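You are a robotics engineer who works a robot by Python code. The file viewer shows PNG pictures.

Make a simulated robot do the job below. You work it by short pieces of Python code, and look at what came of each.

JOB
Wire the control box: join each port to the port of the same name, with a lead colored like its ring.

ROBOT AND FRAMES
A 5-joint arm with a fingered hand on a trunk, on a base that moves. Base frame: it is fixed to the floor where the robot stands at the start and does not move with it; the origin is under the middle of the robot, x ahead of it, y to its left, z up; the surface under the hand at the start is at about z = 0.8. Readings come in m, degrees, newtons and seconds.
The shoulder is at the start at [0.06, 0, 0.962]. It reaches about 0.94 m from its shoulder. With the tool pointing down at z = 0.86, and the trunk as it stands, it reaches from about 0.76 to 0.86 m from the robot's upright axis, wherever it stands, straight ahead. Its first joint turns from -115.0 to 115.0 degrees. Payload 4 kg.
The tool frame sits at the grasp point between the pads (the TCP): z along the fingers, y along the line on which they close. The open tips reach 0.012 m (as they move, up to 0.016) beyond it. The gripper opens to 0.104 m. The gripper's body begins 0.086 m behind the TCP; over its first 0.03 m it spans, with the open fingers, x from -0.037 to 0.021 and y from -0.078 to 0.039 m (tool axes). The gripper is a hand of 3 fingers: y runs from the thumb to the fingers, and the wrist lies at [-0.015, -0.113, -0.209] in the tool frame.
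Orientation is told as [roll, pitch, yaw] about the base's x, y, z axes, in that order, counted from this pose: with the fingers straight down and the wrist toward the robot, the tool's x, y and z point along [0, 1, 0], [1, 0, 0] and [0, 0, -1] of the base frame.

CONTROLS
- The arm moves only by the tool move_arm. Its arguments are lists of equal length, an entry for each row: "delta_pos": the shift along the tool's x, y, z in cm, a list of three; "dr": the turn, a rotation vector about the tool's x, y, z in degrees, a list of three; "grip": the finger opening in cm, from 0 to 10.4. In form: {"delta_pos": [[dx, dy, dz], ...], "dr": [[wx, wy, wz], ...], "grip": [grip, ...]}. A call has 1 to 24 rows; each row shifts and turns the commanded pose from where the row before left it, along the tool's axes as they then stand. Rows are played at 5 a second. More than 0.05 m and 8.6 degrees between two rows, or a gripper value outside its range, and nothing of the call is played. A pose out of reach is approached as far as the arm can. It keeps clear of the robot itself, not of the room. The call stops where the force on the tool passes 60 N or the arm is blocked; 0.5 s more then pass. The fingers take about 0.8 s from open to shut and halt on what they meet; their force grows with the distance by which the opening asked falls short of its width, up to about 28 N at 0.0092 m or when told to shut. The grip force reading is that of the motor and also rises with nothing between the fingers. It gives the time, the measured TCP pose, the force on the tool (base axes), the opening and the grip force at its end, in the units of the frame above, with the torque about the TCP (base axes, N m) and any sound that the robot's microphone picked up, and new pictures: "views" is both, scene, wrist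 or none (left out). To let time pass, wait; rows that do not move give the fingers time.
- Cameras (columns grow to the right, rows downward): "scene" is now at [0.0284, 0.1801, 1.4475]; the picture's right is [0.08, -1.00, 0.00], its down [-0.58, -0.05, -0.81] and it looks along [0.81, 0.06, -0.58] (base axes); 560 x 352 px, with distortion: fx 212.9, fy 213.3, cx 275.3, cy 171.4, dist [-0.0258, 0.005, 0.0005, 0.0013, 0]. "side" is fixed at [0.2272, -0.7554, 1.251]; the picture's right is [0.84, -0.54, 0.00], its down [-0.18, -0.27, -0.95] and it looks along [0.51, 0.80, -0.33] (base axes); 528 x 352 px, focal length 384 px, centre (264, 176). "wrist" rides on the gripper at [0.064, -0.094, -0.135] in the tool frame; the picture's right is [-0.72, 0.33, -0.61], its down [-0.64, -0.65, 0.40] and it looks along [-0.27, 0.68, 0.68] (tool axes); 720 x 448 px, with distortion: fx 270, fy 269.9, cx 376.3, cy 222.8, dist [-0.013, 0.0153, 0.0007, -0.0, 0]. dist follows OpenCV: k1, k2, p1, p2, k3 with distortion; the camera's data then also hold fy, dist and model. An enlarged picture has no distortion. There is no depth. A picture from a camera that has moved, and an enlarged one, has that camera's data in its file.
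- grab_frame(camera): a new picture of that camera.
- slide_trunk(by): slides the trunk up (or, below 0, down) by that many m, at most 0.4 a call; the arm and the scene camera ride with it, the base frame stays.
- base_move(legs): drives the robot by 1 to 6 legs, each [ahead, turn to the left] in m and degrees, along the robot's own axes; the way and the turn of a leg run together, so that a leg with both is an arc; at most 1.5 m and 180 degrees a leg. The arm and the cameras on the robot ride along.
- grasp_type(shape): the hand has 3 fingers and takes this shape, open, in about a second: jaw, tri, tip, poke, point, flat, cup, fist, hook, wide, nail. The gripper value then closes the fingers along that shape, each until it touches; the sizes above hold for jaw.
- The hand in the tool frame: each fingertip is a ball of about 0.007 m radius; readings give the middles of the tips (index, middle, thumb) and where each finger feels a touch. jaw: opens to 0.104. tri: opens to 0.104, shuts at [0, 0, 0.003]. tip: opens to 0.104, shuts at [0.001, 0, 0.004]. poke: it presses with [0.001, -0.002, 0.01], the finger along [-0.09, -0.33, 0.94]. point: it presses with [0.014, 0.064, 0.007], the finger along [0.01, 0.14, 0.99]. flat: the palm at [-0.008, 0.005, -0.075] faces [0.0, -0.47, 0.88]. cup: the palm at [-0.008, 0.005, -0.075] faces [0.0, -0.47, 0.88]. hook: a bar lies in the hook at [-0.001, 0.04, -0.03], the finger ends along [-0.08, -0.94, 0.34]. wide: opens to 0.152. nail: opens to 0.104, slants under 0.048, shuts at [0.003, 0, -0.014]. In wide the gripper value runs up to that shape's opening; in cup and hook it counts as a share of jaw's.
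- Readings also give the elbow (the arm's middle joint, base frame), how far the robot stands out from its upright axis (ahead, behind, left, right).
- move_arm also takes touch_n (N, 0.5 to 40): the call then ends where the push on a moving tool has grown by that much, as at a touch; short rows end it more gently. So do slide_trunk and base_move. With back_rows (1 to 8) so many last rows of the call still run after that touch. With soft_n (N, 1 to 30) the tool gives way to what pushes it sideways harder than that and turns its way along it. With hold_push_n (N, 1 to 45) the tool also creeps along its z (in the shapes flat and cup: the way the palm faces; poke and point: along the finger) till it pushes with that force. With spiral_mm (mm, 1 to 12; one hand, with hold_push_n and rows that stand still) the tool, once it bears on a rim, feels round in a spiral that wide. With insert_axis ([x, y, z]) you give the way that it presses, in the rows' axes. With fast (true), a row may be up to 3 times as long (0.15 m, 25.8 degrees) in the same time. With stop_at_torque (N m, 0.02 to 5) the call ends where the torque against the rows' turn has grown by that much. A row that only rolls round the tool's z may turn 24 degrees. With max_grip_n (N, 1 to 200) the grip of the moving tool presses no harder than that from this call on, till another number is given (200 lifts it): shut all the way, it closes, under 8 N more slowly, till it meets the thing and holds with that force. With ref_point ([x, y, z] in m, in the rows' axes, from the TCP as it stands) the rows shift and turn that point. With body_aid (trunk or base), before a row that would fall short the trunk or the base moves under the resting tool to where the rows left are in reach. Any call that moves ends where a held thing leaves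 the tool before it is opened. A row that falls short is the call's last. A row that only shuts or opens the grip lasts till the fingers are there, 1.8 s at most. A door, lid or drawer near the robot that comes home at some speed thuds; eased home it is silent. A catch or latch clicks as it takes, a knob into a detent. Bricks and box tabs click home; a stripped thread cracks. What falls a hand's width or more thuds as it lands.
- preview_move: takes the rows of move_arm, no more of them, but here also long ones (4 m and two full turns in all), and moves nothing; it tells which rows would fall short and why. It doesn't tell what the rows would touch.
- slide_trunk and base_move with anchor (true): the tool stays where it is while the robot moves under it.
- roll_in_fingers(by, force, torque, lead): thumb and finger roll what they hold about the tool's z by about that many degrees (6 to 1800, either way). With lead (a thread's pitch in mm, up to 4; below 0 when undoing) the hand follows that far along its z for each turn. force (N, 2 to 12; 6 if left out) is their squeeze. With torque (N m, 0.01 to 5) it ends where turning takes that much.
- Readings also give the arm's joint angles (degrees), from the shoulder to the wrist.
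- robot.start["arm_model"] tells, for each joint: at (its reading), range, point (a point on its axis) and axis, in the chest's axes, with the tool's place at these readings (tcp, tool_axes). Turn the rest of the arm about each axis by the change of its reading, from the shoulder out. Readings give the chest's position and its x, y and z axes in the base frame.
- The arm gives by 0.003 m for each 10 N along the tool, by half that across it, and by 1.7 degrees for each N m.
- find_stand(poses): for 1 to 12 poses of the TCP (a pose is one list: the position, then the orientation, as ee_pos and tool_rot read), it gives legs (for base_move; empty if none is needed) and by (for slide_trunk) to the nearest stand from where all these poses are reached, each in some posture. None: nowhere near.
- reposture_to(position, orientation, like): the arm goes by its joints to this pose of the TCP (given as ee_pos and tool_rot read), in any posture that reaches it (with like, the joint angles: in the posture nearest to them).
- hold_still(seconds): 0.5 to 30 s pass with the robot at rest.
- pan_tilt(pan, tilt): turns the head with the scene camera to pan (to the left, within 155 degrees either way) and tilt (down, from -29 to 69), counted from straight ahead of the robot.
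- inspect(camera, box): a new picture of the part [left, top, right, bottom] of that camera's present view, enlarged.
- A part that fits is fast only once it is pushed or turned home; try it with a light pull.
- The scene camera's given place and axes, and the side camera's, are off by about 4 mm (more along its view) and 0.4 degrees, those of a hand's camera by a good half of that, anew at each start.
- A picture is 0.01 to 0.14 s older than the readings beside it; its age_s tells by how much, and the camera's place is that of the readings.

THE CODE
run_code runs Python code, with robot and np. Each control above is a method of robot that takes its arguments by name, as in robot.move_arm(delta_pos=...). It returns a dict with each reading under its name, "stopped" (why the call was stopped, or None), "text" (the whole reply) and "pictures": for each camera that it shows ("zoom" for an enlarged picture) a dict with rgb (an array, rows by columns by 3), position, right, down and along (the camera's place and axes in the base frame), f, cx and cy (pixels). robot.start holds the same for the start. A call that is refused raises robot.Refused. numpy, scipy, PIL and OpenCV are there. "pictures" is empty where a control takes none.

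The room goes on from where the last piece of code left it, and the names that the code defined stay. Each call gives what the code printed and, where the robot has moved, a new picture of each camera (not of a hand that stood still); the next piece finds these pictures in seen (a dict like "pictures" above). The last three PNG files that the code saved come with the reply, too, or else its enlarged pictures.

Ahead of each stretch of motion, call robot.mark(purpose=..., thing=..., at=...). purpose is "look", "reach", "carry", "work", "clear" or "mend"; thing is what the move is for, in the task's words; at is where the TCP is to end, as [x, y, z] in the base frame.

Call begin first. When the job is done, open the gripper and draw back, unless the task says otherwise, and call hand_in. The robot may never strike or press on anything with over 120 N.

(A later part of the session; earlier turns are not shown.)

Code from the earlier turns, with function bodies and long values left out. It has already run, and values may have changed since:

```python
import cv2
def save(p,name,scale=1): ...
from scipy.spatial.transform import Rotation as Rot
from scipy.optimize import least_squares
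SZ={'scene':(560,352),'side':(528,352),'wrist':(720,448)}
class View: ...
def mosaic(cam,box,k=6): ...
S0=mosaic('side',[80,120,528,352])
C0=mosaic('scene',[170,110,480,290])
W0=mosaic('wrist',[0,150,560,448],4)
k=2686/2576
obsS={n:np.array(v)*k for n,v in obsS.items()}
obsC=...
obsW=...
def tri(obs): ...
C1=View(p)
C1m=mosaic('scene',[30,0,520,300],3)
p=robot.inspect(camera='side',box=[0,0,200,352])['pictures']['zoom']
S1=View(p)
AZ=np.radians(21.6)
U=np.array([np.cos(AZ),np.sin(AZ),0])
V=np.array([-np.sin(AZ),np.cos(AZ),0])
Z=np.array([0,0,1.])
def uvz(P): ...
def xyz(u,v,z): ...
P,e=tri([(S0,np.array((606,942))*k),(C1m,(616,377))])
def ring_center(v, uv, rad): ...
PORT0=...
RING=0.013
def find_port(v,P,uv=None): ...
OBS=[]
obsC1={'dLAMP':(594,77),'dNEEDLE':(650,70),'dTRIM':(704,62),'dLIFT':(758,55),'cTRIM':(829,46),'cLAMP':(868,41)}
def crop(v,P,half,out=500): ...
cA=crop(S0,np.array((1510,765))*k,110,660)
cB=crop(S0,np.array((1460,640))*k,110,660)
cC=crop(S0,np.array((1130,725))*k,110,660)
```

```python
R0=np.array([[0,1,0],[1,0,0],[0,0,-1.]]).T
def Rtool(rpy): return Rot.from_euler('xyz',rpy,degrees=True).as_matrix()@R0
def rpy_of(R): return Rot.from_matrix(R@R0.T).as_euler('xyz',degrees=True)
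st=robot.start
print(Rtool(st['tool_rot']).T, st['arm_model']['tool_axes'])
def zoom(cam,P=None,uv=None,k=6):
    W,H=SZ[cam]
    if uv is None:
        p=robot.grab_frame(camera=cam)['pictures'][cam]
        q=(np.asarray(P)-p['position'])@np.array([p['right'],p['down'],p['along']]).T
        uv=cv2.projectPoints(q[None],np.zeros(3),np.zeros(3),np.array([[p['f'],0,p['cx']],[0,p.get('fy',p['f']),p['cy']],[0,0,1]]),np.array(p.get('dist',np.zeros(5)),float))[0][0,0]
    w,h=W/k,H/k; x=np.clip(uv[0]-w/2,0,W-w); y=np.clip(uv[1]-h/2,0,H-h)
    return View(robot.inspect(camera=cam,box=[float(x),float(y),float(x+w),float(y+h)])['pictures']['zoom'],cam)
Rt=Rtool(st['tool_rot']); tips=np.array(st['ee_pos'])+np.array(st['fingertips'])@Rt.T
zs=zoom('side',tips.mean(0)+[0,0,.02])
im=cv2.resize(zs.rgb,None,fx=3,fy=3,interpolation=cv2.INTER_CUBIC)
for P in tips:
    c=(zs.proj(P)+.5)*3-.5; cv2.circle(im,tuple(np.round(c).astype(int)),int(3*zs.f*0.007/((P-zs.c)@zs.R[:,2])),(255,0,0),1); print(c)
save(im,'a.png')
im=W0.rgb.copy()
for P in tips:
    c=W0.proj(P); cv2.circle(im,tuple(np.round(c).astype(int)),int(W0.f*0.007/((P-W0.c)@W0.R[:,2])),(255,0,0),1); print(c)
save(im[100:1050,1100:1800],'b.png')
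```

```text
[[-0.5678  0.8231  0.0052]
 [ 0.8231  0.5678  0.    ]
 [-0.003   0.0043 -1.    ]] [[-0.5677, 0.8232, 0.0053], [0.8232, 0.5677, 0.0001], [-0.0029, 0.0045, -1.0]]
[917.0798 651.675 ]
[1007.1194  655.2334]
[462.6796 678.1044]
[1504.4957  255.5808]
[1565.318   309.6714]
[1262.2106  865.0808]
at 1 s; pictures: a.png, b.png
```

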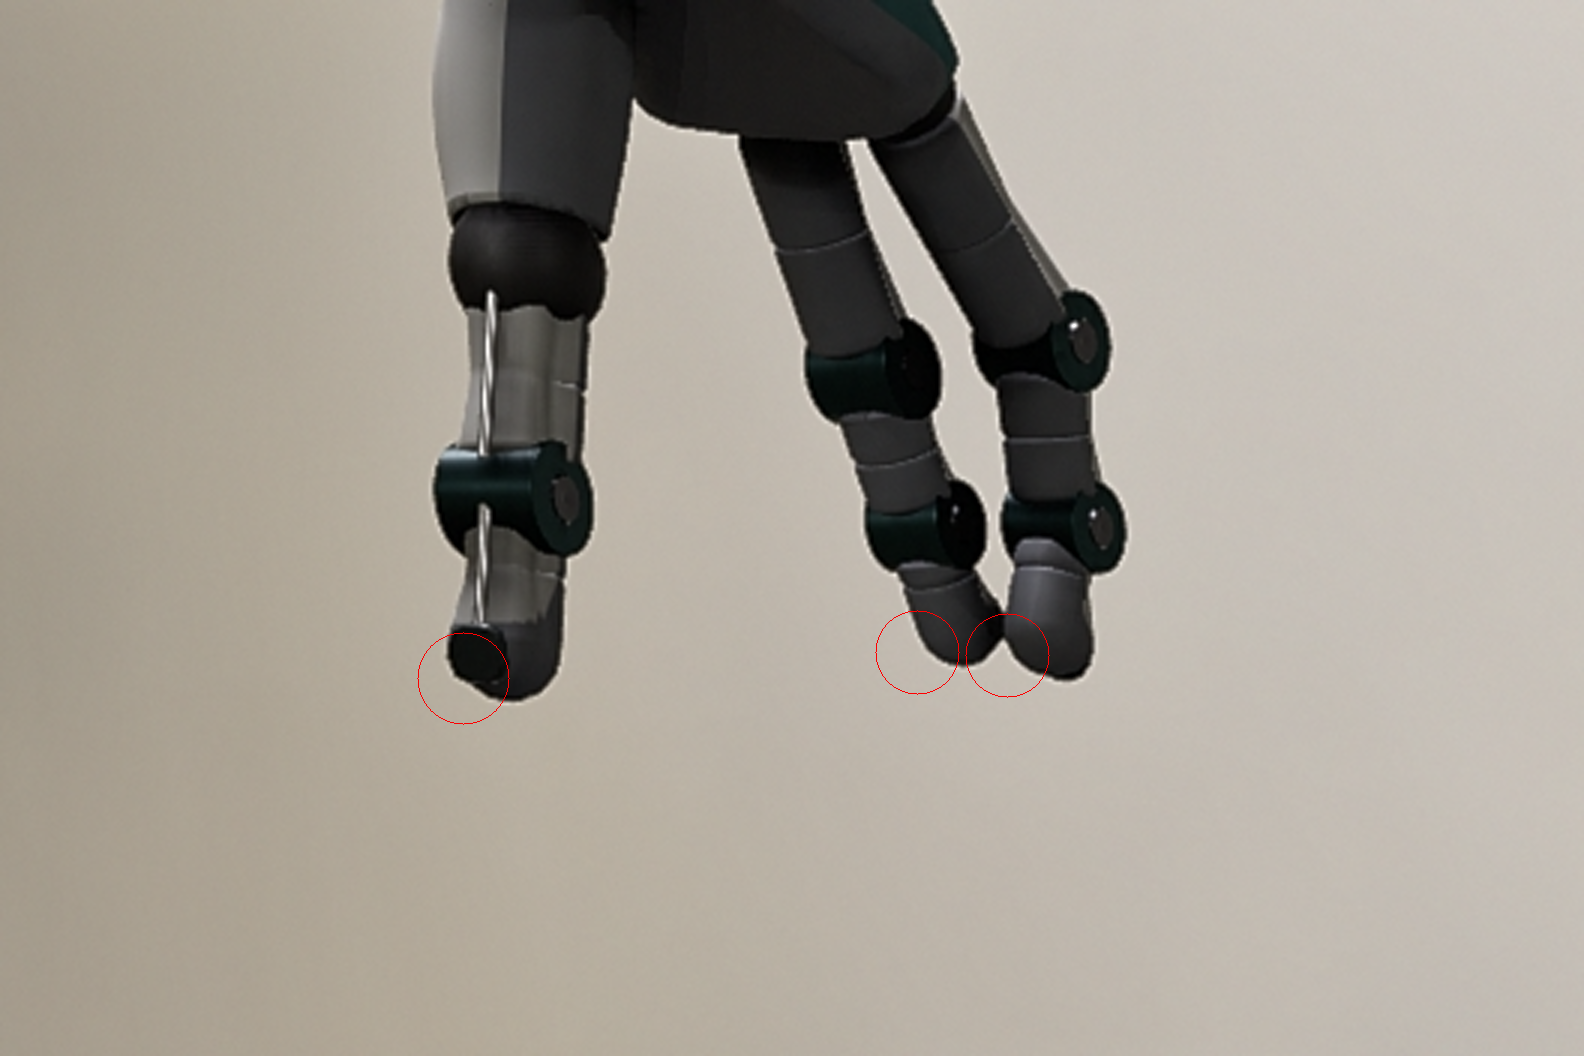

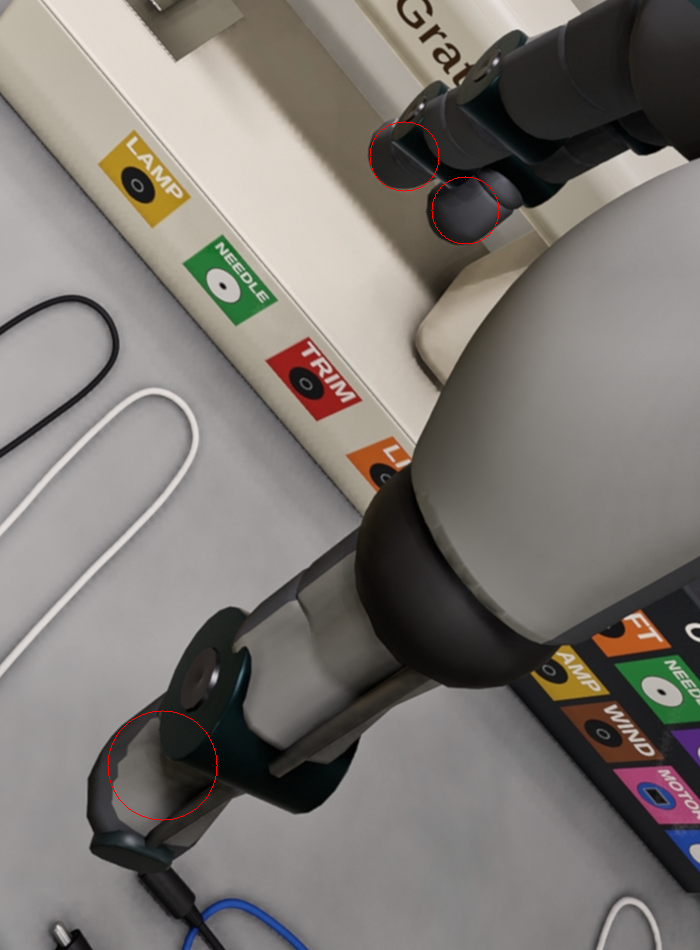

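```python
TIES=[(zs,tips[0],(np.array([962,626])+.5)/3-.5,1.2e-3),(zs,tips[1],(np.array([1051,638])+.5)/3-.5,1.2e-3),(zs,tips[2],(np.array([513,652])+.5)/3-.5,2e-3),
      (W0,tips[0],np.array([1502,255.]),1e-3),(W0,tips[1],np.array([1561,310.]),1e-3)]
OBS=[o for o in OBS if not((o[0] is C0 and o[1]=='dWIND') or (o[0] is W0 and o[1]=='cPANEL'))]
CAL={'side':np.zeros(6),'scene':np.zeros(6),'wrist':np.zeros(6)}
import copy
def corr(v,cal=None):
    x=(CAL if cal is None else cal)[v.name]; w=copy.copy(v)
    c,R=getattr(v,'raw',(v.c,v.R)); w.raw=(c,R)
    w.R=R@Rot.from_rotvec(x[:3]).as_matrix(); w.c=c+R@x[3:]
    return w
PN=list(PORT0)
PORT={n:xyz(.938,*PORT0[n]) for n in PN}
def ba(verbose=True):
    global AZ,U,V
    def unpack(x):
        cal={c:x[6*i:6*i+6] for i,c in enumerate(('side','scene','wrist'))}
        az,u0,z0,z1=x[18:22]; u=np.array([np.cos(az),np.sin(az),0]); v=np.array([-np.sin(az),np.cos(az),0])
        d=x[22:].reshape(-1,3)
        return cal,{n:(u0+d[i,1])*u+d[i,0]*v+((z1 if PORT0[n][1]>.9 else z0)+d[i,2])*Z for i,n in enumerate(PN)},d
    def res(x,split=False):
        cal,P,d=unpack(x); r=[]; cache={}
        def cv_(v):
            if id(v) not in cache: cache[id(v)]=corr(v,cal)
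            return cache[id(v)]
        for v,n,uv in OBS:
            w=cv_(v); dist=np.linalg.norm(P[n]-w.c); r+=list((w.proj(P[n])-uv)/w.f*dist/(2e-4 if v.name=='side' else 4e-4))
        for v,Q,uv,sg in TIES:
            w=cv_(v); r+=list((w.proj(Q)-uv)/w.f*np.linalg.norm(Q-w.c)/sg)
        for c,s in (('side',1),('scene',1),('wrist',.55)):
            r+=list(cal[c][:3]/np.radians(.4*s))+list(cal[c][3:]/(np.array([.004,.004,.007])*s))
        r+=list(d[:,1]/3e-4)+list(d[:,2]/2e-4)
        return np.array(r)
    x0=np.r_[CAL['side'],CAL['scene'],CAL['wrist'],AZ,.938,.846,.911,np.array([[PORT0[n][0],0,0] for n in PN]).ravel()]
    s=least_squares(res,x0,loss='soft_l1',f_scale=2,x_scale=1e-3)
    cal,P,d=unpack(s.x); CAL.update({c:cal[c].copy() for c in cal}); PORT.update(P)
    AZ=s.x[18]; U=np.array([np.cos(AZ),np.sin(AZ),0]); V=np.array([-np.sin(AZ),np.cos(AZ),0])
    sd=np.sqrt(np.diag(np.linalg.inv(s.jac.T@s.jac)))
    if verbose:
        for c in cal: print(c,np.degrees(cal[c][:3]).round(2),(cal[c][3:]*1e3).round(1))
        print('az',np.degrees(AZ),'u0,z0,z1',s.x[19:22],'sd',np.degrees(sd[18]),sd[19:23]); print('rms obs',np.sqrt(np.mean(s.fun[:2*len(OBS)]**2)),'max',np.abs(s.fun[:2*len(OBS)]).max(),'ties',s.fun[2*len(OBS):2*len(OBS)+2*len(TIES)].round(1))
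    return s
s=ba()
for n in PN: print(n,uvz(PORT[n]))
```

```text
side [-0.23 -0.19  0.05] [-3.8 -0.3 -1. ]
scene [ 0.14 -0.03 -0.18] [-0.4  0.3  0.8]
wrist [ 0.05  0.2  -0.03] [0.2 0.2 1.2]
az 21.748264494733665 u0,z0,z1 [0.9351 0.8465 0.9114] sd 0.06619751848586274 [0.0016 0.0012 0.0011 0.0015]
rms obs 0.24364360640363625 max 1.6977511810341555 ties [-0.   0.3  0.1 -0.9 -0.2  0.3 -0.4  0.1  0.1 -0. ]
dLAMP [0.9351 0.1954 0.8465]
dNEEDLE [0.9351 0.1206 0.8465]
dTRIM [0.9351 0.0459 0.8465]
dLIFT [ 0.9351 -0.0288  0.8465]
cTRIM [ 0.935  -0.1305  0.8464]
cLAMP [ 0.9351 -0.1844  0.8464]
cWIND [ 0.9351 -0.2382  0.8464]
cMOTOR [ 0.9351 -0.292   0.8465]
cPEDAL [ 0.9351 -0.3458  0.8464]
cLIFT [ 0.9351 -0.1576  0.9114]
cNEEDLE [ 0.9351 -0.2113  0.9113]
cKNEE [ 0.9351 -0.2652  0.9114]
cPANEL [ 0.9351 -0.319   0.9114]
dMOTOR [ 0.9351 -0.4524  0.8465]
dPANEL [ 0.9351 -0.557   0.8465]
dWIND [ 0.9351 -0.6466  0.8465]
dKNEE [ 0.9351 -0.7312  0.8465]
dPEDAL [ 0.9351 -0.791   0.8465]
at 1 s; pictures: none, as the robot has not moved
```

```python
DIM={'k':np.array([.007,.034,.0029,.013]),'w':np.array([.007,.034,.0018,.017]),'b':np.array([.009,.032,.006,.016,.008,.0052])} # R/halfwidth, body len, pin r, pin len, (half heights)
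_a=np.linspace(0,2*np.pi,32,endpoint=False)
def ringp(s,r): return np.c_[np.full(32,s),r*np.cos(_a),r*np.sin(_a)]
def rect(s,w,h,c):
    return np.array([[s,sy*(w-c+c*np.cos(a)),sz*(h-c+c*np.sin(a))] for sy in(1,-1) for sz in(1,-1) for a in (0,np.pi/4,np.pi/2)])
def parts(kind,d=None):
    d=DIM[kind] if d is None else d; R,L,r,l=d[:4]; e=.001
    boot=np.vstack([ringp(-L,.0042),ringp(-L-.0135,.0028)])
    if kind=='b':
        H,h=d[4:]
        return [np.vstack([rect(0,R-e,H-e,.0005),rect(-e,R,H,.0013),rect(-L+e,R,H,.0013),rect(-L,R-e,H-e,.0005)]),np.vstack([rect(0,r,h,.0005),rect(l-.003,r,h,.0005),rect(l,r-.0027,h-.0027,.0003)]),boot]
    return [np.vstack([ringp(0,R-e),ringp(-e,R),ringp(-L+e,R),ringp(-L,R-e)]),np.vstack([ringp(0,r),ringp(l-.003,r),ringp(l,r*.45)]),boot]
def plugR(yaw,pitch=0,roll=0):  # degrees in the table frame; columns: axis, left, up
    return Rot.from_euler('ZYX',[np.degrees(AZ)+yaw,-pitch,roll],degrees=True).as_matrix()
def samples(v,kind,F,R,d=None,occ=None,step=None):
    ps=parts(kind,d); pr=[v.proj(F+p@R.T) for p in ps]; mm=v.f/np.linalg.norm(F-v.c)*1e-3
    step=step or max(1.5,.7*mm); hs=[cv2.convexHull(q.astype(np.float32),returnPoints=False)[:,0] for q in pr]
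    dep=[np.linalg.norm(F+p.mean(0)@R.T-v.c) for p in ps]; out=[]
    cam=(v.c-F)@R; L=(DIM[kind] if d is None else d)[1]
    for i in (0,1,2):
        h=hs[i]; q=pr[i]; cen=q[h].mean(0); acc=0
        for a,b in zip(h,np.roll(h,-1)):
            e=q[b]-q[a]; ln=np.linalg.norm(e)
            if ln<1e-6: continue
            n=np.array([e[1],-e[0]])/ln; n*=np.sign(n@(q[a]-cen))
            for t in np.arange(acc,ln,step):
                x=q[a]+e*t/ln; X=ps[i][a]+(ps[i][b]-ps[i][a])*t/ln; ok=True
                if i==1 and X[0]<.001: ok=False
                if i==2 and (X[0]>-L-.001 or X[0]<-L-.0125): ok=False
                for j in (0,1,2):
                    if j==i or not ok: continue
                    front=(j==0 and i==1 and cam[0]<0) or (j==0 and i==2 and cam[0]>-L) or (i==0 and j==1 and cam[0]>0) or (i==0 and j==2 and cam[0]<-L)
                    if front and cv2.pointPolygonTest(pr[j][hs[j]].astype(np.float32),(float(x[0]),float(x[1])),True)>-.4*mm: ok=False
                if ok and not(3<x[0]<v.rgb.shape[1]-4 and 3<x[1]<v.rgb.shape[0]-4): ok=False
                if ok: out.append((i,a,b,t/ln,x[0],x[1],n[0],n[1]))
            acc=(acc-ln)%step
    out=np.array(out).reshape(-1,8)
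    if occ is not None and len(out):
        X=F+spts(ps,out)@R.T; out=out[~occ(v,X)]
    return out,mm
def spts(ps,S):
    off=np.cumsum([0]+[len(p) for p in ps]); A=np.vstack(ps); o=off[S[:,0].astype(int)]
    return A[o+S[:,1].astype(int)]*(1-S[:,3:4])+A[o+S[:,2].astype(int)]*S[:,3:4]
def feat(v):
    if not hasattr(v,'_f'): v._f=cv2.GaussianBlur(np.sqrt(v.rgb.astype(np.float32)+4)*16,(0,0),0.8 if v.name!='wrist' else 1.2)
    return v._f
def edges(v,S,rng):
    t=np.arange(-rng-1,rng+1.01,.25); q=(S[:,None,4:6]+t[None,:,None]*S[:,None,6:8]).astype(np.float32)
    s=cv2.remap(feat(v),q[...,0],q[...,1],cv2.INTER_LINEAR,borderMode=cv2.BORDER_REPLICATE); g=np.linalg.norm(s[:,8:]-s[:,:-8],axis=2); t=t[4:-4]
    pk=np.zeros_like(g); m=(g[:,1:-1]>=g[:,2:])&(g[:,1:-1]>=g[:,:-2]); pk[:,1:-1]=g[:,1:-1]*m
    sc=np.minimum(pk,90)*np.exp(-.5*(t/(rng*.8))**2); i=np.argmax(sc,1); gi=pk[np.arange(len(S)),i]
    return t[i],np.clip((gi-6)/25,0,1)
def fit_plug(views,kind,pose,x0,occ=None,prior=None,rngs=(4,2.5,1.5,1,.7),dims=False,shift=None):
    # pose(x)->F,R ; views already corrected. shift: sd (m) of a free image shift per view
    n=len(x0); nd=len(DIM[kind]) if dims else 0; ns=2*len(views) if shift is not None else 0
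    x=np.r_[x0,DIM[kind] if dims else [],np.zeros(ns)]
    for rg in rngs:
        F,R=pose(x[:n]); d=x[n:n+nd] if dims else None; data=[]
        for iv,v in enumerate(views):
            S,mm=samples(v,kind,F,R,d,occ)
            if len(S)<5: continue
            if ns: S[:,4:6]+=x[n+nd+2*iv:n+nd+2*iv+2]*mm*1e3
            t,w=edges(v,S,max(rg*mm,1.5)); data.append((iv,v,S,S[:,4:6]+t[:,None]*S[:,6:8],w,mm))
        def res(x):
            F,R=pose(x[:n]); ps=parts(kind,x[n:n+nd] if dims else None); r=[]
            for iv,v,S,q,w,mm in data:
                pr=v.proj(F+spts(ps,S)@R.T)
                if ns: pr=pr+x[n+nd+2*iv:n+nd+2*iv+2]*mm*1e3
                e=((pr-q)*S[:,6:8]).sum(1)/mm/max(.15,.5/mm,rg*.2)
                r.append(w*np.sign(e)*np.sqrt(np.log1p(e*e))*.5)
            if prior is not None: r.append(np.atleast_1d(prior(x[:n])))
            if ns: r.append(x[n+nd:]/np.repeat(shift,2))
            return np.concatenate(r)
        s=least_squares(res,x,x_scale='jac',diff_step=None,max_nfev=25); x=s.x
    q=[(v.name,len(S),round(float(np.mean((np.abs(((S[:,4:6]-qq)*S[:,6:8]).sum(1))/mm<.5)&(w>.3))),2)) for iv,v,S,qq,w,mm in data]
    return x,q
def overlay(views,kind,F,R,half=.04,out=400,occ=None,d=None,shifts=None,extra=()):
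    ims=[]
    for iv,v in enumerate(views):
        cen=F-.01*R[:,0]; c=crop(v,cen,half*v.f/((cen-v.c)@v.R[:,2]),out); im=np.clip((c.rgb/255.)**.7*255,0,255).astype(np.uint8)
        S,mm=samples(c,kind,F,R,d,occ,step=5); o=np.zeros(2) if shifts is None else shifts[2*iv:2*iv+2]*mm*1e3
        for x in S[:,4:6]+o: cv2.circle(im,tuple(np.round(x*8).astype(int)),8,(255,40,40),-1,cv2.LINE_AA,3)
        for Q in extra: cv2.drawMarker(im,tuple(np.round(c.proj(Q)).astype(int)),(0,255,0),cv2.MARKER_CROSS,12,1)
        ims.append(im)
    return np.hstack(ims)
TZ=0.8
def lying(kind):
    h=DIM[kind][4] if kind=='b' else DIM[kind][0]
    return lambda x:(xyz(x[0],x[1],x[3]+h),plugR(x[2],x[4]))
Sc,Cc,Wc=corr(S0),corr(C0),corr(W0)
PL={}
init={'k1a':((223,444),180),'k1b':((273,467),180),'w1a':((327,491),185),'w1b':((387,514),185),'w3a':((1835,1056),180),'w3b':((1986,1110),180),'k4a':((1436,769),90),'k4b':((1487,720),90),
 'w2a':((1038,737),180),'w2b':((1138,771),180),'b1a':((740,603),-90),'b1b':((820,572),-90),'b2a':((1488,669),-90),'b2b':((1529,628),-90),'k3a':((715,468),90),'k3b':((789,449),90)}
ims=[]
for n in ('k1a','k1b','w1a','w3b','k4a','b2a'):
    kind=n[0]; T=uvz(Sc.on_z(np.array(init[n][0])*k,.807)); a=init[n][1]; l=DIM[kind][3]
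    x0=np.array([T[0]-l*np.cos(np.radians(a)),T[1]-l*np.sin(np.radians(a)),a,.8,0])
    vs={'k1a':[Sc,Cc,Wc],'k1b':[Sc,Cc,Wc],'w1a':[Sc,Cc,Wc],'w3b':[Sc,Cc],'k4a':[Sc],'b2a':[Sc]}[n]
    x,q=fit_plug(vs,kind,lying(kind),x0,prior=lambda x:[(x[3]-.8)/.001,x[4]/1],dims=True,rngs=(4,3,2.5,1.5,1,.7))
    print(n,x[:5],(x[5:]*1e3).round(1),q); F,R=lying(kind)(x); ims.append(overlay(vs,kind,F,R,d=x[5:],out=330))
save(np.vstack([np.hstack(ims[:2]),np.hstack([ims[2],ims[3],ims[5]])]),'a.png')
```

```text
k1a [  0.5606   0.2064 183.4317   0.8002   2.2085] [ 6.2 35.3  2.3 14.6] [('side', 165, 0.7), ('scene', 140, 0.25), ('wrist', 365, 0.23)]
k1b [  0.5525   0.1601 175.7848   0.8004  -2.1232] [ 6.1 35.2  3.4  8.4] [('side', 162, 0.59), ('scene', 132, 0.27), ('wrist', 345, 0.32)]
w1a [  0.5539   0.1122 182.801    0.8     -0.1955] [  5.6  41.7  -0.  -69.1] [('side', 154, 0.6), ('scene', 123, 0.07), ('wrist', 311, 0.05)]
w3b [  0.5533  -0.6876 177.4644   0.7994   0.2179] [ 6.5 29.1  1.7 12.5] [('side', 147, 0.88), ('scene', 119, 0.32)]
k4a [ 0.6204 -0.4732 89.658   0.8     0.0096] [ 7.6 32.   1.8  9.7] [('side', 186, 0.74)]
b2a [   0.7059   -0.4307 -101.1905    0.8       0.0123] [ 7.9 36.1  5.7 17.1  9.1  4.2] [('side', 217, 0.63)]
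at 1 s; pictures: a.png
```

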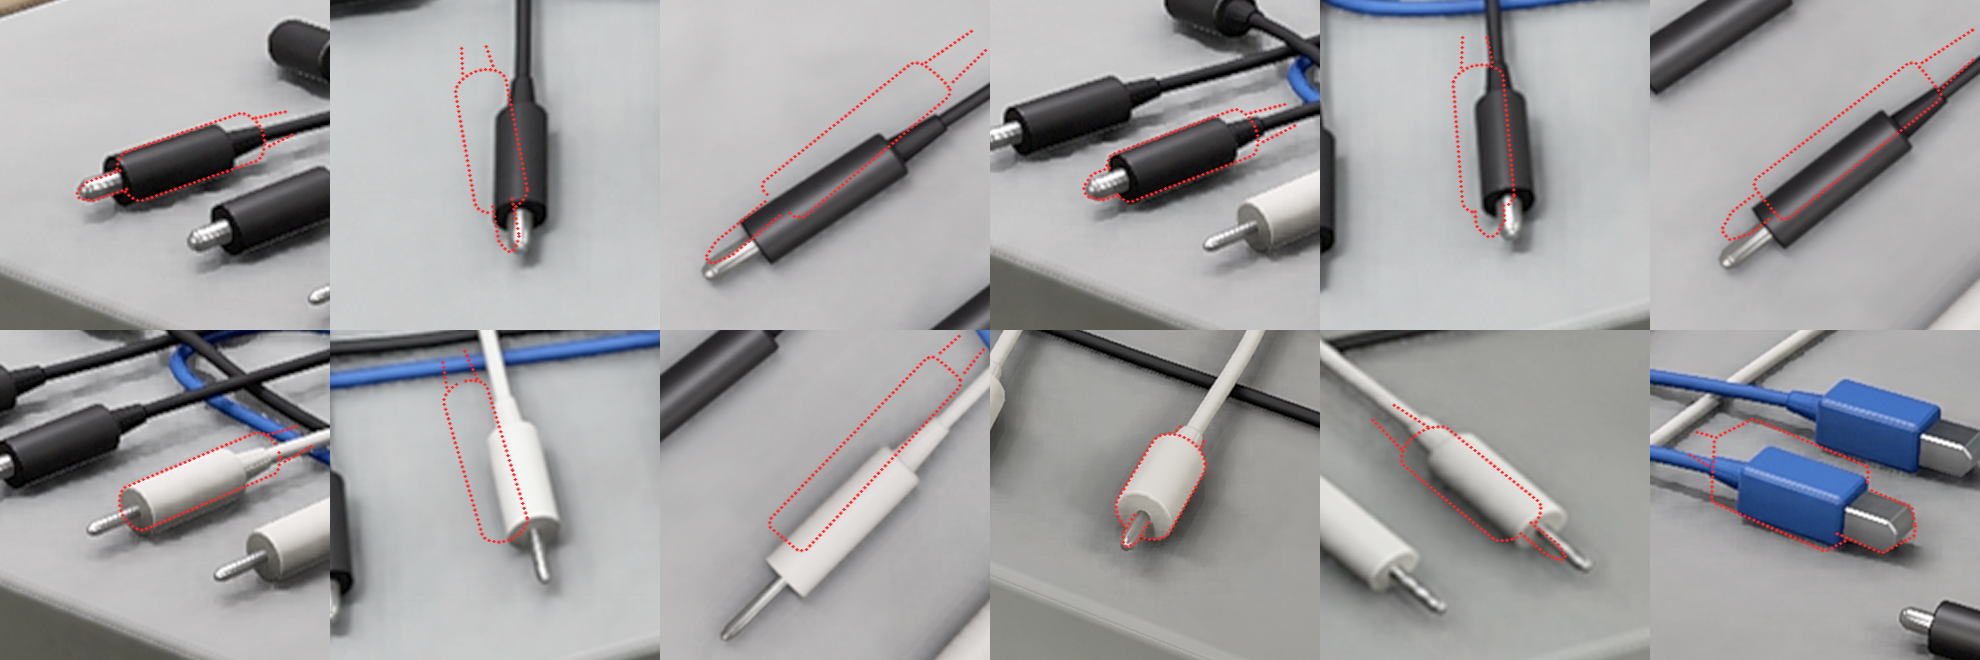

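```python
DIM['k'][:]=[.0065,.028,.0028,.012]; DIM['w'][:]=[.0065,.028,.0018,.015]; DIM['b'][:]=[.008,.028,.006,.015,.0075,.005]
def score(views,kind,F,R,pre,blur):
    tot=0
    for v,(X,N) in zip(views,pre):
        if len(X)==0: continue
        q=v.proj(F+X@R.T); mm=v.f/np.linalg.norm(F-v.c)*1e-3; h=max(1.,blur*mm)
        a=(q+N*h).astype(np.float32); b=(q-N*h).astype(np.float32); f=feat(v)
        g=np.linalg.norm(cv2.remap(f,a[None,:,0],a[None,:,1],cv2.INTER_LINEAR,borderMode=cv2.BORDER_REPLICATE)-cv2.remap(f,b[None,:,0],b[None,:,1],cv2.INTER_LINEAR,borderMode=cv2.BORDER_REPLICATE),axis=2)[0]
        tot+=np.mean(np.sqrt(np.minimum(g,90)))
    return tot
def coarse(views,kind,pose,x0,sd,occ=None,N=900,seed=0):
    rng=np.random.default_rng(seed); x=np.array(x0,float); sd=np.array(sd,float)
    for sc,bl in ((1,1.6),(.4,1.),(.15,.6)):
        F,R=pose(x); pre=[]
        for v in views:
            S,mm=samples(v,kind,F,R,None,occ,step=1.5*v.f/np.linalg.norm(F-v.c)*1e-3); pre.append((spts(parts(kind),S),S[:,6:8]))
        c=x+np.vstack([0*x,rng.uniform(-1,1,(N,len(x)))*sd*sc]); s=[score(views,kind,*pose(y),pre,bl) for y in c]; x=c[int(np.argmax(s))]
    return x
ims=[]; C1c=corr(C1m)
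for n in ('k1a','k1b','w1a','w3b','b1a','b1b'):
    kind=n[0]; T=uvz(Sc.on_z(np.array(init[n][0])*k,.810)); a=init[n][1]; l=DIM[kind][3]
    x0=np.array([T[0]-l*np.cos(np.radians(a)),T[1]-l*np.sin(np.radians(a)),a,.803,0])
    vs={'k1a':[Sc,Cc,Wc],'k1b':[Sc,Cc,Wc],'w1a':[Sc,Cc,Wc],'w3b':[Sc,Cc],'b1a':[Sc,C1c],'b1b':[Sc,C1c]}[n]
    x0=coarse(vs,kind,lying(kind),x0,[.007,.007,12,.002,0],N=1500)
    x,q=fit_plug(vs,kind,lying(kind),x0,prior=lambda x:[(x[3]-.803)/.005,x[4]/3],dims=True,rngs=(2,1.5,1.5,1,.7))
    print(n,x[:5],(x[5:]*1e3).round(1),q); F,R=lying(kind)(x); ims.append(overlay(vs,kind,F,R,d=x[5:],out=330,half=.033))
save(np.vstack([np.hstack([ims[0],ims[2]]),np.hstack(ims[3:])]),'a.png')
```

```text
k1a [  0.5532   0.2026 172.28     0.8026  -2.5097] [ 6.2 27.4  2.3  9.5] [('side', 151, 0.76), ('scene', 124, 0.78), ('wrist', 316, 0.85)]
k1b [  0.5495   0.1556 174.3274   0.8026  -4.5906] [ 6.2 27.7  2.4  9.5] [('side', 153, 0.72), ('scene', 124, 0.74), ('wrist', 298, 0.86)]
w1a [  0.5493   0.1053 179.8227   0.8018   1.5628] [ 6.2 28.   0.9 17.3] [('side', 167, 0.32), ('scene', 133, 0.46), ('wrist', 350, 0.73)]
w3b [  0.5482  -0.6884 176.9455   0.8034  -1.4563] [ 6.5 28.   1.7 11.6] [('side', 145, 0.86), ('scene', 118, 0.42)]
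b1a [   0.5643   -0.1355 -102.1611    0.8028   -1.97  ] [ 7.6 27.   6.7 13.6  7.   5.1] [('side', 150, 0.56), ('scene', 82, 0.61)]
b1b [  0.6121  -0.144  -98.9727   0.8006  -2.767 ] [ 7.6 27.   6.5 14.3  7.6  5.3] [('side', 158, 0.66), ('scene', 81, 0.46)]
at 1 s; pictures: a.png
```

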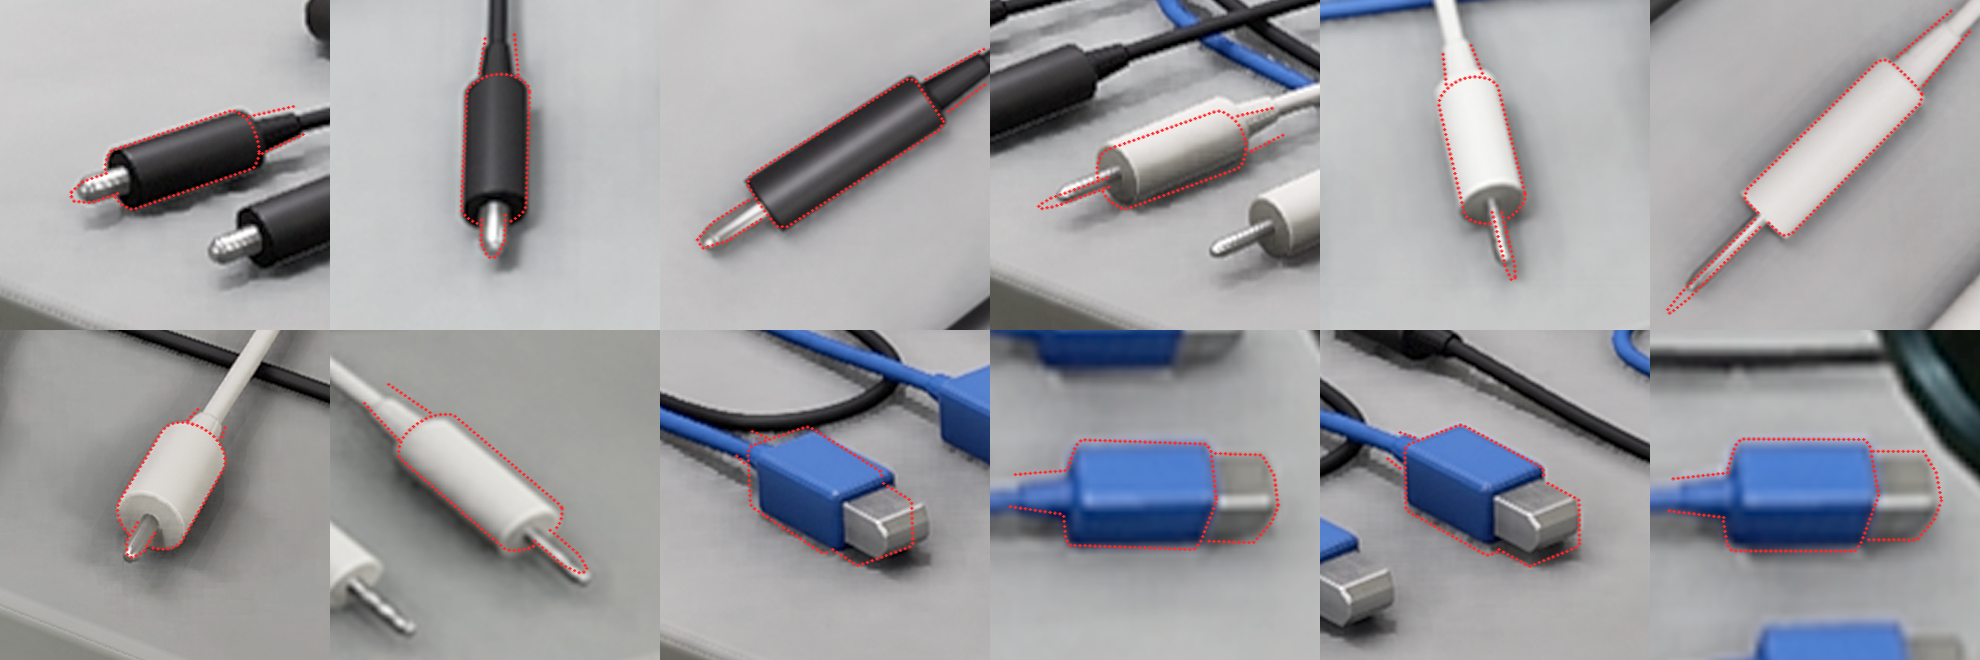

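```python
DIM['k'][:]=[.0061,.0277,.0027,.0095]; DIM['w'][:]=[.0061,.0277,.00175,.014]; DIM['b'][:]=[.0078,.0275,.006,.0145,.007,.005]
def parts(kind,d=None):
    d=DIM[kind] if d is None else d; R,L,r,l=d[:4]; e=.0006
    boot=np.vstack([ringp(-L,.0034),ringp(-L-.0105,.0024)])
    if kind=='b':
        H,h=d[4:]
        return [np.vstack([rect(0,R-e,H-e,.0005),rect(-e,R,H,.0011),rect(-L+e,R,H,.0011),rect(-L,R-e,H-e,.0005)]),np.vstack([rect(0,r,h,.0005),rect(l-.003,r,h,.0005),rect(l,r-.0027,h-.0027,.0003)]),boot]
    return [np.vstack([ringp(0,R-e),ringp(-e,R),ringp(-L+e,R),ringp(-L,R-e)]),np.vstack([ringp(0,r),ringp(l-r*.9,r),ringp(l,r*.45)]),boot]
TZ=.8025
init['k2a']=((308,372),85); init['k2b']=((381,353),85)
init['b1a']=((740,603),-100);init['b1b']=((820,572),-100)
VS={'k1':[Sc,Cc,Wc],'w1':[Sc,Cc,Wc],'k2':[Sc,Cc,Wc],'b1':[Sc,C1c],'k3':[Sc,Cc],'b2':[Sc],'w2':[Sc],'k4':[Sc],'w3':[Sc,Cc]}
ims=[]
for n in sorted(init):
    kind=n[0]; T=uvz(Sc.on_z(np.array(init[n][0])*k,.8085)); a=init[n][1]; l=DIM[kind][3]*(0.3 if n[:2]=='k2' else 1)
    x0=np.array([T[0]-l*np.cos(np.radians(a)),T[1]-l*np.sin(np.radians(a)),a,TZ,0]); vs=VS[n[:2]]
    x0=coarse(vs,kind,lying(kind),x0,[.008,.008,14,.001*(len(vs)>1),0],N=1500)
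    x,q=fit_plug(vs,kind,lying(kind),x0,prior=lambda x:[(x[3]-TZ)/(.002 if len(vs)>1 else .0002),x[4]/2],rngs=(1.5,1,.7))
    PL[n]=x; print(n,x.round(4),[a[2] for a in q]); F,R=lying(kind)(x); ims.append(overlay(vs[:1],kind,F,R,out=220,half=.03))
save(np.vstack([np.hstack(ims[:9]),np.hstack(ims[9:])]),'a.png')
def topview(v,z=None,res=.001,ur=(.48,.98),vr=(-.86,.36)):
    z=TZ+.002 if z is None else z
    uu,vv=np.meshgrid(np.arange(ur[1],ur[0],-res),np.arange(vr[1],vr[0],-res),indexing='ij')
    q=v.proj(uu[...,None]*U+vv[...,None]*V+z*Z).astype(np.float32); im=cv2.remap(v.rgb,q[...,0],q[...,1],cv2.INTER_LINEAR)
    for a in np.arange(np.ceil(vr[0]*10)/10,vr[1],.1): x=int((vr[1]-a)/res); cv2.line(im,(x,im.shape[0]-12),(x,im.shape[0]),(255,255,0)); cv2.putText(im,'%.1f'%a,(x+2,im.shape[0]-3),0,.4,(255,255,0))
    for a in np.arange(np.ceil(ur[0]*10)/10,ur[1],.1): y=int((ur[1]-a)/res); cv2.line(im,(0,y),(12,y),(255,255,0)); cv2.putText(im,'%.1f'%a,(2,y-3),0,.4,(255,255,0))
    return im
save(topview(Sc,res=.00075),'b.png')
```

```text
b1a [   0.566    -0.1366 -102.8376    0.8017   -1.4428] [0.54, 0.49]
b1b [   0.61     -0.1437 -106.0675    0.8033    2.4153] [0.62, 0.33]
b2a [  0.7006  -0.4343 -91.8089   0.8025  -1.8469] [0.67]
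b2b [  0.7461  -0.4324 -91.3231   0.8025  -0.7516] [0.67]
k1a [  0.553    0.2023 173.678    0.8033  -0.9506] [0.74, 0.78, 0.87]
k1b [  0.5495   0.1554 175.3886   0.8033  -3.2198] [0.73, 0.81, 0.9]
k2a [ 0.6366  0.2482 81.9087  0.8033 -4.4172] [0.58, 0.83, 0.6]
k2b [ 0.6818  0.2409 82.2204  0.8031 -3.8504] [0.64, 0.83, 0.61]
k3a [ 0.6694 -0.0418 80.7276  0.8032  0.3604] [0.87, 0.56]
k3b [ 0.7134 -0.0534 87.6655  0.803   0.0043] [0.84, 0.47]
k4a [ 0.62   -0.473  90.9138  0.8025  0.2601] [0.9]
k4b [ 0.6656 -0.4727 91.1011  0.8025  0.1575] [0.92]
w1a [  0.5494   0.1056 179.4211   0.803   -1.1622] [0.48, 0.56, 0.86]
w1b [  0.5501   0.0595 179.7321   0.8033  -3.215 ] [0.63, 0.71, 0.9]
w2a [  0.5645  -0.3258 176.9163   0.8025  -0.9585] [0.75]
w2b [  0.5682  -0.3712 183.4377   0.8025  -0.3465] [0.67]
w3a [  0.5489  -0.6431 182.542    0.8031  -1.1073] [0.65, 0.48]
w3b [  0.5489  -0.6881 177.6047   0.8036  -0.8864] [0.59, 0.39]
at 1 s; pictures: a.png, b.png
```

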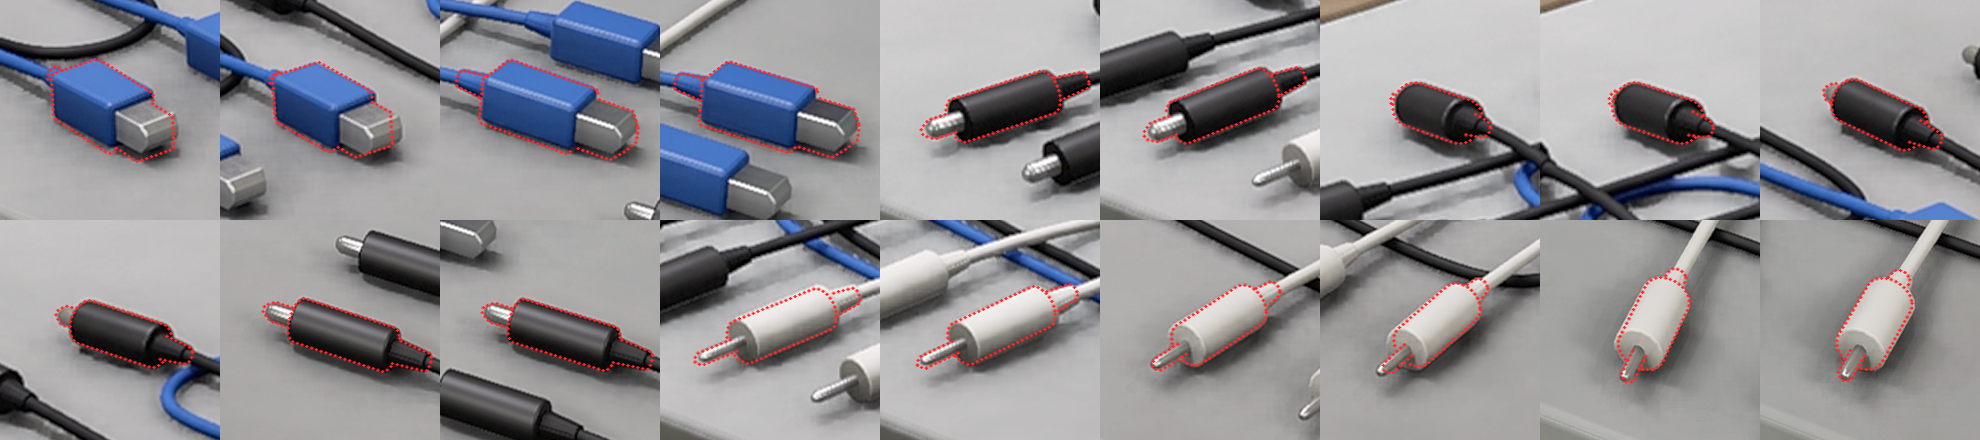

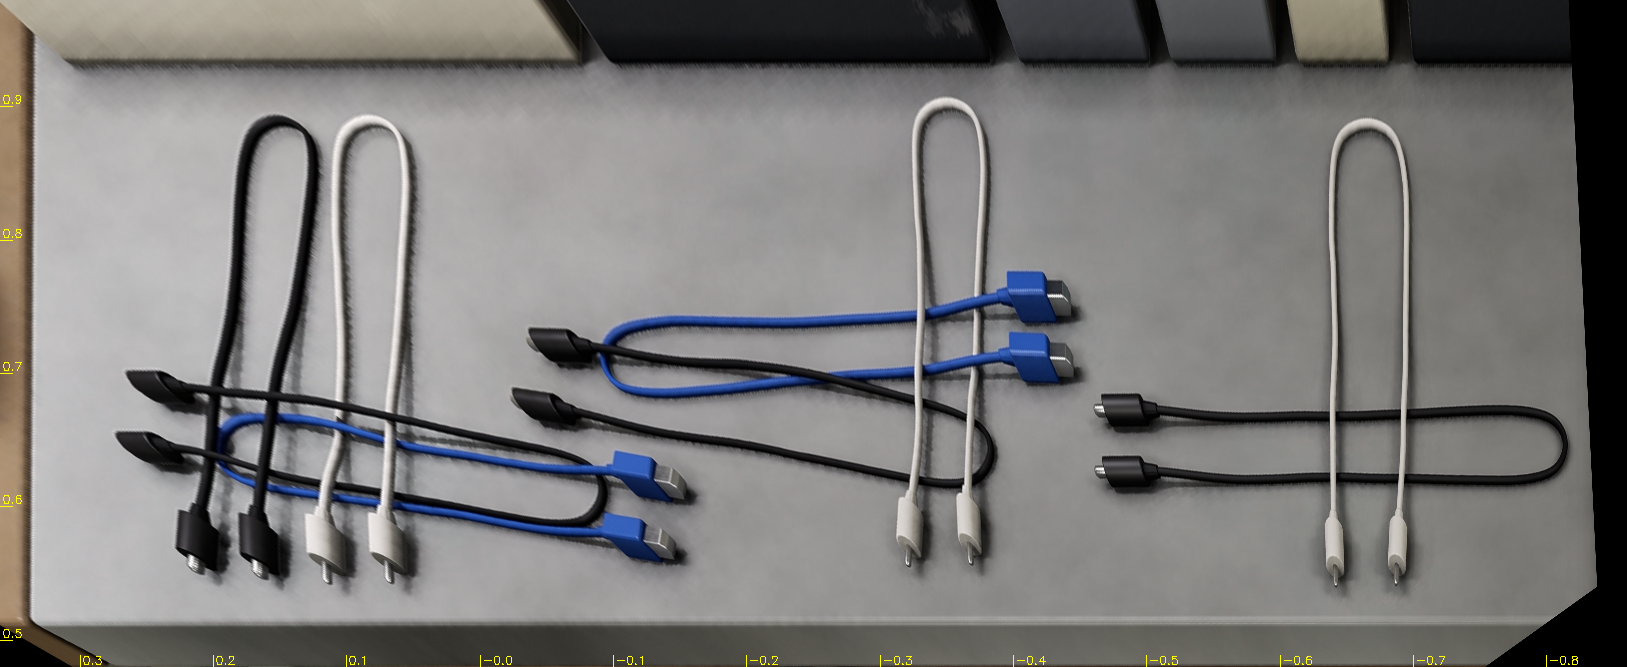

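```python
am=st['arm_model']; _T=np.array(am['tool_axes']).T; u_,_,vt_=np.linalg.svd(_T); _T=u_@vt_
WT=(np.array(am['point'][5])-am['tcp'])@_T; AT=np.array(am['axis'][6])@_T; AT/=np.linalg.norm(AT)
LT=np.array(am['axis'][5])@_T; LT-=AT*(LT@AT); LT/=np.linalg.norm(LT)   # arm plane's normal in the tool, at roll Q7_0
Q7_0=am['at'][6]
e1=np.array(am['point'][3])-am['point'][1]; e2=np.array(am['point'][5])-am['point'][3]; L1,L2=np.linalg.norm(e1),np.linalg.norm(e2)
O1=np.degrees(np.arctan2(np.hypot(*e1[:2]),e1[2]))-am['at'][1]; O2=np.degrees(np.arctan2(np.hypot(*e2[:2]),e2[2]))-am['at'][1]-am['at'][3]
print(WT,AT,LT,L1,L2,O1,O2)
BT=np.array([AT,LT,np.cross(AT,LT)]).T
rad=np.radians; deg=np.degrees
def wrap(a): return (a+180)%360-180
class Stand:
    def __init__(s,xy,hd,z): s.xy=np.array(xy,float); s.hd=hd; s.z=z; s.S=np.r_[s.xy+.06*np.array([np.cos(rad(hd)),np.sin(rad(hd))]),z]
def stand_uv(u,v,h,z=.9616): return Stand(xyz(u,v,0)[:2],h+deg(AZ),z)
def stand_of(r): a=r['chest axes'][0]; return Stand(r['chest position'][:2],deg(np.arctan2(a[1],a[0])),r['chest position'][2])
def R_from(psi,gam,q7):
    # psi: azimuth of the arm plane (base frame), gam: lean of the roll axis from straight down, outward positive
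    d=np.array([np.cos(rad(psi)),np.sin(rad(psi)),0]); l=np.array([-d[1],d[0],0]); a=d*np.sin(rad(gam))-Z*np.cos(rad(gam))
    return Rot.from_rotvec(a*rad(q7-Q7_0)).as_matrix()@np.array([a,l,np.cross(a,l)]).T@BT.T
def ik(sd,P,R):
    W=P+R@WT; a=R@AT; w=W-sd.S; psi=deg(np.arctan2(w[1],w[0])); d=np.array([np.cos(rad(psi)),np.sin(rad(psi)),0]); l=np.array([-d[1],d[0],0])
    off=deg(np.arcsin(a@l)); gam=deg(np.arctan2(a@d,-a[2])); lt=R@LT; q7=wrap(Q7_0+deg(np.arctan2(np.cross(l,lt)@a,l@lt)))
    r=np.hypot(w[0],w[1]); D=np.hypot(r,w[2]); c=(D*D-L1*L1-L2*L2)/(2*L1*L2); e=deg(np.arccos(np.clip(c,-1,1)))
    t1=deg(np.arctan2(r,w[2]))-deg(np.arctan2(L2*np.sin(rad(e)),L1+L2*np.cos(rad(e)))); q2=t1-O1; q4=t1+e-O2-q2; q6=180-gam-q2-q4
    q=np.array([-wrap(psi-sd.hd),q2,q4,q6,q7]); E=sd.S+L1*(d*np.sin(rad(t1))+Z*np.cos(rad(t1)))
    mg=min(112-abs(q[0]),q2+18,155-q2,147-q4,115-abs(q6),172-abs(q7),(L1+L2-D)*1000)
    return dict(q=q,off=off,psi=psi,gam=gam,D=D,mg=mg,W=W,E=E,r=r)
def pose_from(sd,P,gam,q7):
    w=P-sd.S; psi=deg(np.arctan2(w[1],w[0])); o=R_from(0,gam,q7)@WT   # wrist offset in the arm's plane axes
    psi+=deg(np.arcsin(np.clip(o[1]/np.hypot(w[0],w[1]),-1,1)))
    return R_from(psi,gam,q7)
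print(ik(stand_of(st),np.array(st['ee_pos']),Rtool(st['tool_rot'])))
def grasp_R(yaw,s,th,phi=0,dl=0):
    B=plugR(yaw+dl); p=B[:,0]; z=np.sin(rad(th))*p-np.cos(rad(th))*Z; x=s*(np.cos(rad(th))*p+np.sin(rad(th))*Z)
    R=np.array([x,np.cross(z,x),z]).T
    return Rot.from_rotvec(p*rad(phi)*s).as_matrix()@R     # phi>0: finger side lower
from scipy.optimize import brentq
def roots(f,lo,hi,n=40):
    xs=np.linspace(lo,hi,n); ys=[f(x) for x in xs]
    return [brentq(f,a,b) for a,b,c,d in zip(xs,xs[1:],ys,ys[1:]) if c*d<0 and abs(c-d)<40]
PINCH=np.array([.0005,0,.003])
def pick_opts(sd,x,back=.016,lo=-45,hi=62,dl=0):
    G=xyz(x[0],x[1],TZ+.0075)-back*plugR(x[2])[:,0]; out=[]
    for s in (1,-1):
        f=lambda th:(lambda R:ik(sd,G-R@PINCH,R))(grasp_R(x[2],s,th,0,dl))
        for th in roots(lambda t:f(t)['off'],lo,hi): out.append((s,th,f(th)))
    return out
def show_opts(sd,names,**kw):
    for n in names:
        print(n,' | '.join('s%+d th%.0f gam%.0f mg%.0f r%.2f q%s'%(s,th,i['gam'],i['mg'],i['r'],np.round(i['q']).astype(int).tolist()) for s,th,i in pick_opts(sd,PL[n],**kw) if i['mg']>-15))
print(grasp_R(0,1,0,10)[:,1])
for a in ((.13,-.08,-22),(.2,-.18,-45),(.29,-.25,0)):
    print(a); show_opts(stand_uv(*a),sorted(PL))
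```

```text
[-0.0151 -0.1135 -0.2092] [-0.      0.6018  0.7986] [ 1.     -0.0069  0.0052] 0.3413931897387527 0.3565296481360281 6.289707138863157 -6.039131511222536
{'q': array([-35.0787,  28.875 ,  38.4615,  75.6616,   0.5667]), 'off': np.float64(-0.04949895365830613), 'psi': np.float64(35.07874918842661), 'gam': np.float64(37.00186554339008), 'D': np.float64(0.6798614810709196), 'mg': np.float64(18.06135680386123), 'W': array([0.4775, 0.2924, 1.4119]), 'E': array([0.2216, 0.1127, 1.2407]), 'r': np.float64(0.5093393444343436)}
[ 0.3649 -0.9147 -0.1736]
(0.13, -0.08, -22)
b1a s+1 th11 gam-38 mg10 r0.51 q[-23, 33, 98, 86, -162] | s-1 th-5 gam37 mg1 r0.27 q[-16, 1, 146, -5, 9]
b1b s+1 th13 gam-39 mg13 r0.56 q[-22, 40, 86, 92, -159] | s-1 th-7 gam38 mg8 r0.31 q[-15, 8, 139, -4, 12]
b2a s-1 th24 gam43 mg40 r0.47 q[9, 29, 107, 0, -37]
b2b s-1 th23 gam43 mg49 r0.51 q[6, 34, 98, 5, -35]
k1a s+1 th-44 gam55 mg8 r0.31 q[-63, 16, 139, -30, -58]
k1b 
k2a s+1 th41 gam53 mg20 r0.37 q[-55, 24, 127, -24, 55]
k2b s+1 th35 gam49 mg28 r0.42 q[-52, 27, 119, -15, 50]
k3a s+1 th9 gam38 mg18 r0.36 q[-24, 15, 129, -2, 15] | s-1 th-14 gam-39 mg15 r0.61 q[-31, 50, 69, 100, -157]
k3b s+1 th3 gam37 mg28 r0.41 q[-24, 21, 119, 3, 5] | s-1 th-6 gam-37 mg2 r0.65 q[-28, 56, 56, 105, -170]
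k4a s+1 th-40 gam52 mg28 r0.41 q[18, 26, 119, -17, -54]
k4b s+1 th-36 gam50 mg37 r0.46 q[15, 30, 110, -10, -51]
w1a 
w1b 
w2a 
w2b 
w3a s-1 th-25 gam44 mg48 r0.51 q[36, 36, 99, 2, 38]
w3b s-1 th-28 gam45 mg56 r0.54 q[38, 41, 91, 3, 42]
(0.2, -0.18, -45)
b1a s+1 th34 gam-48 mg23 r0.51 q[-69, 38, 99, 92, -132] | s-1 th-20 gam41 mg-11 r0.20 q[-57, -5, 158, -15, 31]
b1b s+1 th33 gam-48 mg18 r0.55 q[-65, 43, 88, 97, -133] | s-1 th-21 gam42 mg-4 r0.24 q[-54, 1, 151, -14, 32]
b2a s+1 th-17 gam-40 mg11 r0.62 q[-21, 52, 65, 104, 152] | s-1 th17 gam40 mg21 r0.38 q[-22, 16, 126, -3, -27]
b2b s+1 th-16 gam-40 mg4 r0.66 q[-24, 60, 48, 111, 155] | s-1 th16 gam40 mg29 r0.42 q[-24, 22, 118, 1, -25]
k1a s+1 th-26 gam44 mg13 r0.40 q[-99, 20, 123, -7, -39] | s-1 th29 gam-46 mg-5 r0.68 q[-96, 67, 39, 120, 137]
k1b s+1 th-31 gam47 mg15 r0.35 q[-96, 15, 132, -14, -45] | s-1 th36 gam-50 mg-2 r0.65 q[-92, 61, 52, 117, 129]
k2a 
k2b 
k3a s+1 th22 gam42 mg8 r0.31 q[-62, 11, 139, -12, 34] | s-1 th-32 gam-47 mg9 r0.62 q[-71, 54, 67, 106, -134]
k3b s+1 th13 gam39 mg19 r0.37 q[-60, 16, 128, -3, 22] | s-1 th-20 gam-41 mg10 r0.63 q[-67, 55, 62, 105, -149]
k4a s+1 th-31 gam47 mg9 r0.31 q[-12, 11, 138, -16, -45] | s-1 th37 gam-50 mg4 r0.62 q[-7, 54, 66, 111, 129]
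k4b s+1 th-28 gam45 mg17 r0.36 q[-14, 16, 130, -11, -41] | s-1 th32 gam-47 mg1 r0.65 q[-11, 59, 55, 114, 134]
w1a s+1 th-41 gam53 mg4 r0.29 q[-93, 12, 143, -28, -56] | s-1 th55 gam-63 mg-11 r0.66 q[-87, 65, 51, 126, 113]
w1b 
w2a 
w2b 
w3a s-1 th-27 gam45 mg20 r0.37 q[11, 20, 127, -12, 40]
w3b s-1 th-30 gam46 mg26 r0.41 q[14, 24, 121, -11, 43]
(0.29, -0.25, 0)
b1a 
b1b s+1 th59 gam-66 mg14 r0.51 q[-33, 46, 99, 101, -110]
b2a s+1 th-20 gam-41 mg24 r0.52 q[27, 35, 96, 91, 148] | s-1 th19 gam41 mg0 r0.26 q[25, 2, 147, -10, -29]
b2b s+1 th-18 gam-40 mg20 r0.55 q[23, 40, 87, 94, 152] | s-1 th17 gam40 mg8 r0.31 q[22, 7, 139, -7, -27]
k1a s+1 th-15 gam40 mg21 r0.38 q[-64, 17, 126, -2, -25] | s-1 th16 gam-40 mg12 r0.62 q[-64, 51, 65, 103, 155]
k1b s+1 th-19 gam41 mg12 r0.33 q[-62, 11, 135, -6, -29] | s-1 th20 gam-41 mg16 r0.58 q[-61, 45, 78, 99, 149]
k2a 
k2b 
k3a s+1 th32 gam47 mg-11 r0.20 q[-25, 1, 158, -26, 46]
k3b s+1 th20 gam41 mg-0 r0.26 q[-22, 4, 147, -13, 31] | s-1 th-31 gam-47 mg17 r0.57 q[-32, 45, 84, 98, -135]
k4a s+1 th-38 gam51 mg-12 r0.20 q[38, -1, 159, -29, -52] | s-1 th53 gam-61 mg7 r0.55 q[46, 47, 87, 108, 114]
k4b s+1 th-33 gam48 mg-4 r0.24 q[35, 3, 151, -22, -47] | s-1 th42 gam-53 mg11 r0.57 q[40, 45, 84, 104, 124]
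w1a s+1 th-25 gam44 mg3 r0.28 q[-60, 5, 144, -13, -38] | s-1 th29 gam-46 mg17 r0.56 q[-57, 42, 86, 98, 138]
w1b s+1 th-29 gam46 mg-6 r0.23 q[-57, 0, 153, -18, -42] | s-1 th35 gam-49 mg17 r0.53 q[-52, 39, 92, 98, 130]
w2a 
w2b 
w3a s+1 th27 gam-44 mg14 r0.60 q[57, 49, 74, 101, -140] | s-1 th-18 gam41 mg8 r0.31 q[65, 10, 139, -9, 28]
w3b s+1 th29 gam-46 mg5 r0.65 q[60, 59, 57, 110, -137] | s-1 th-20 gam41 mg15 r0.35 q[68, 15, 132, -8, 31]
at 1 s; pictures: none, as the robot has not moved
```

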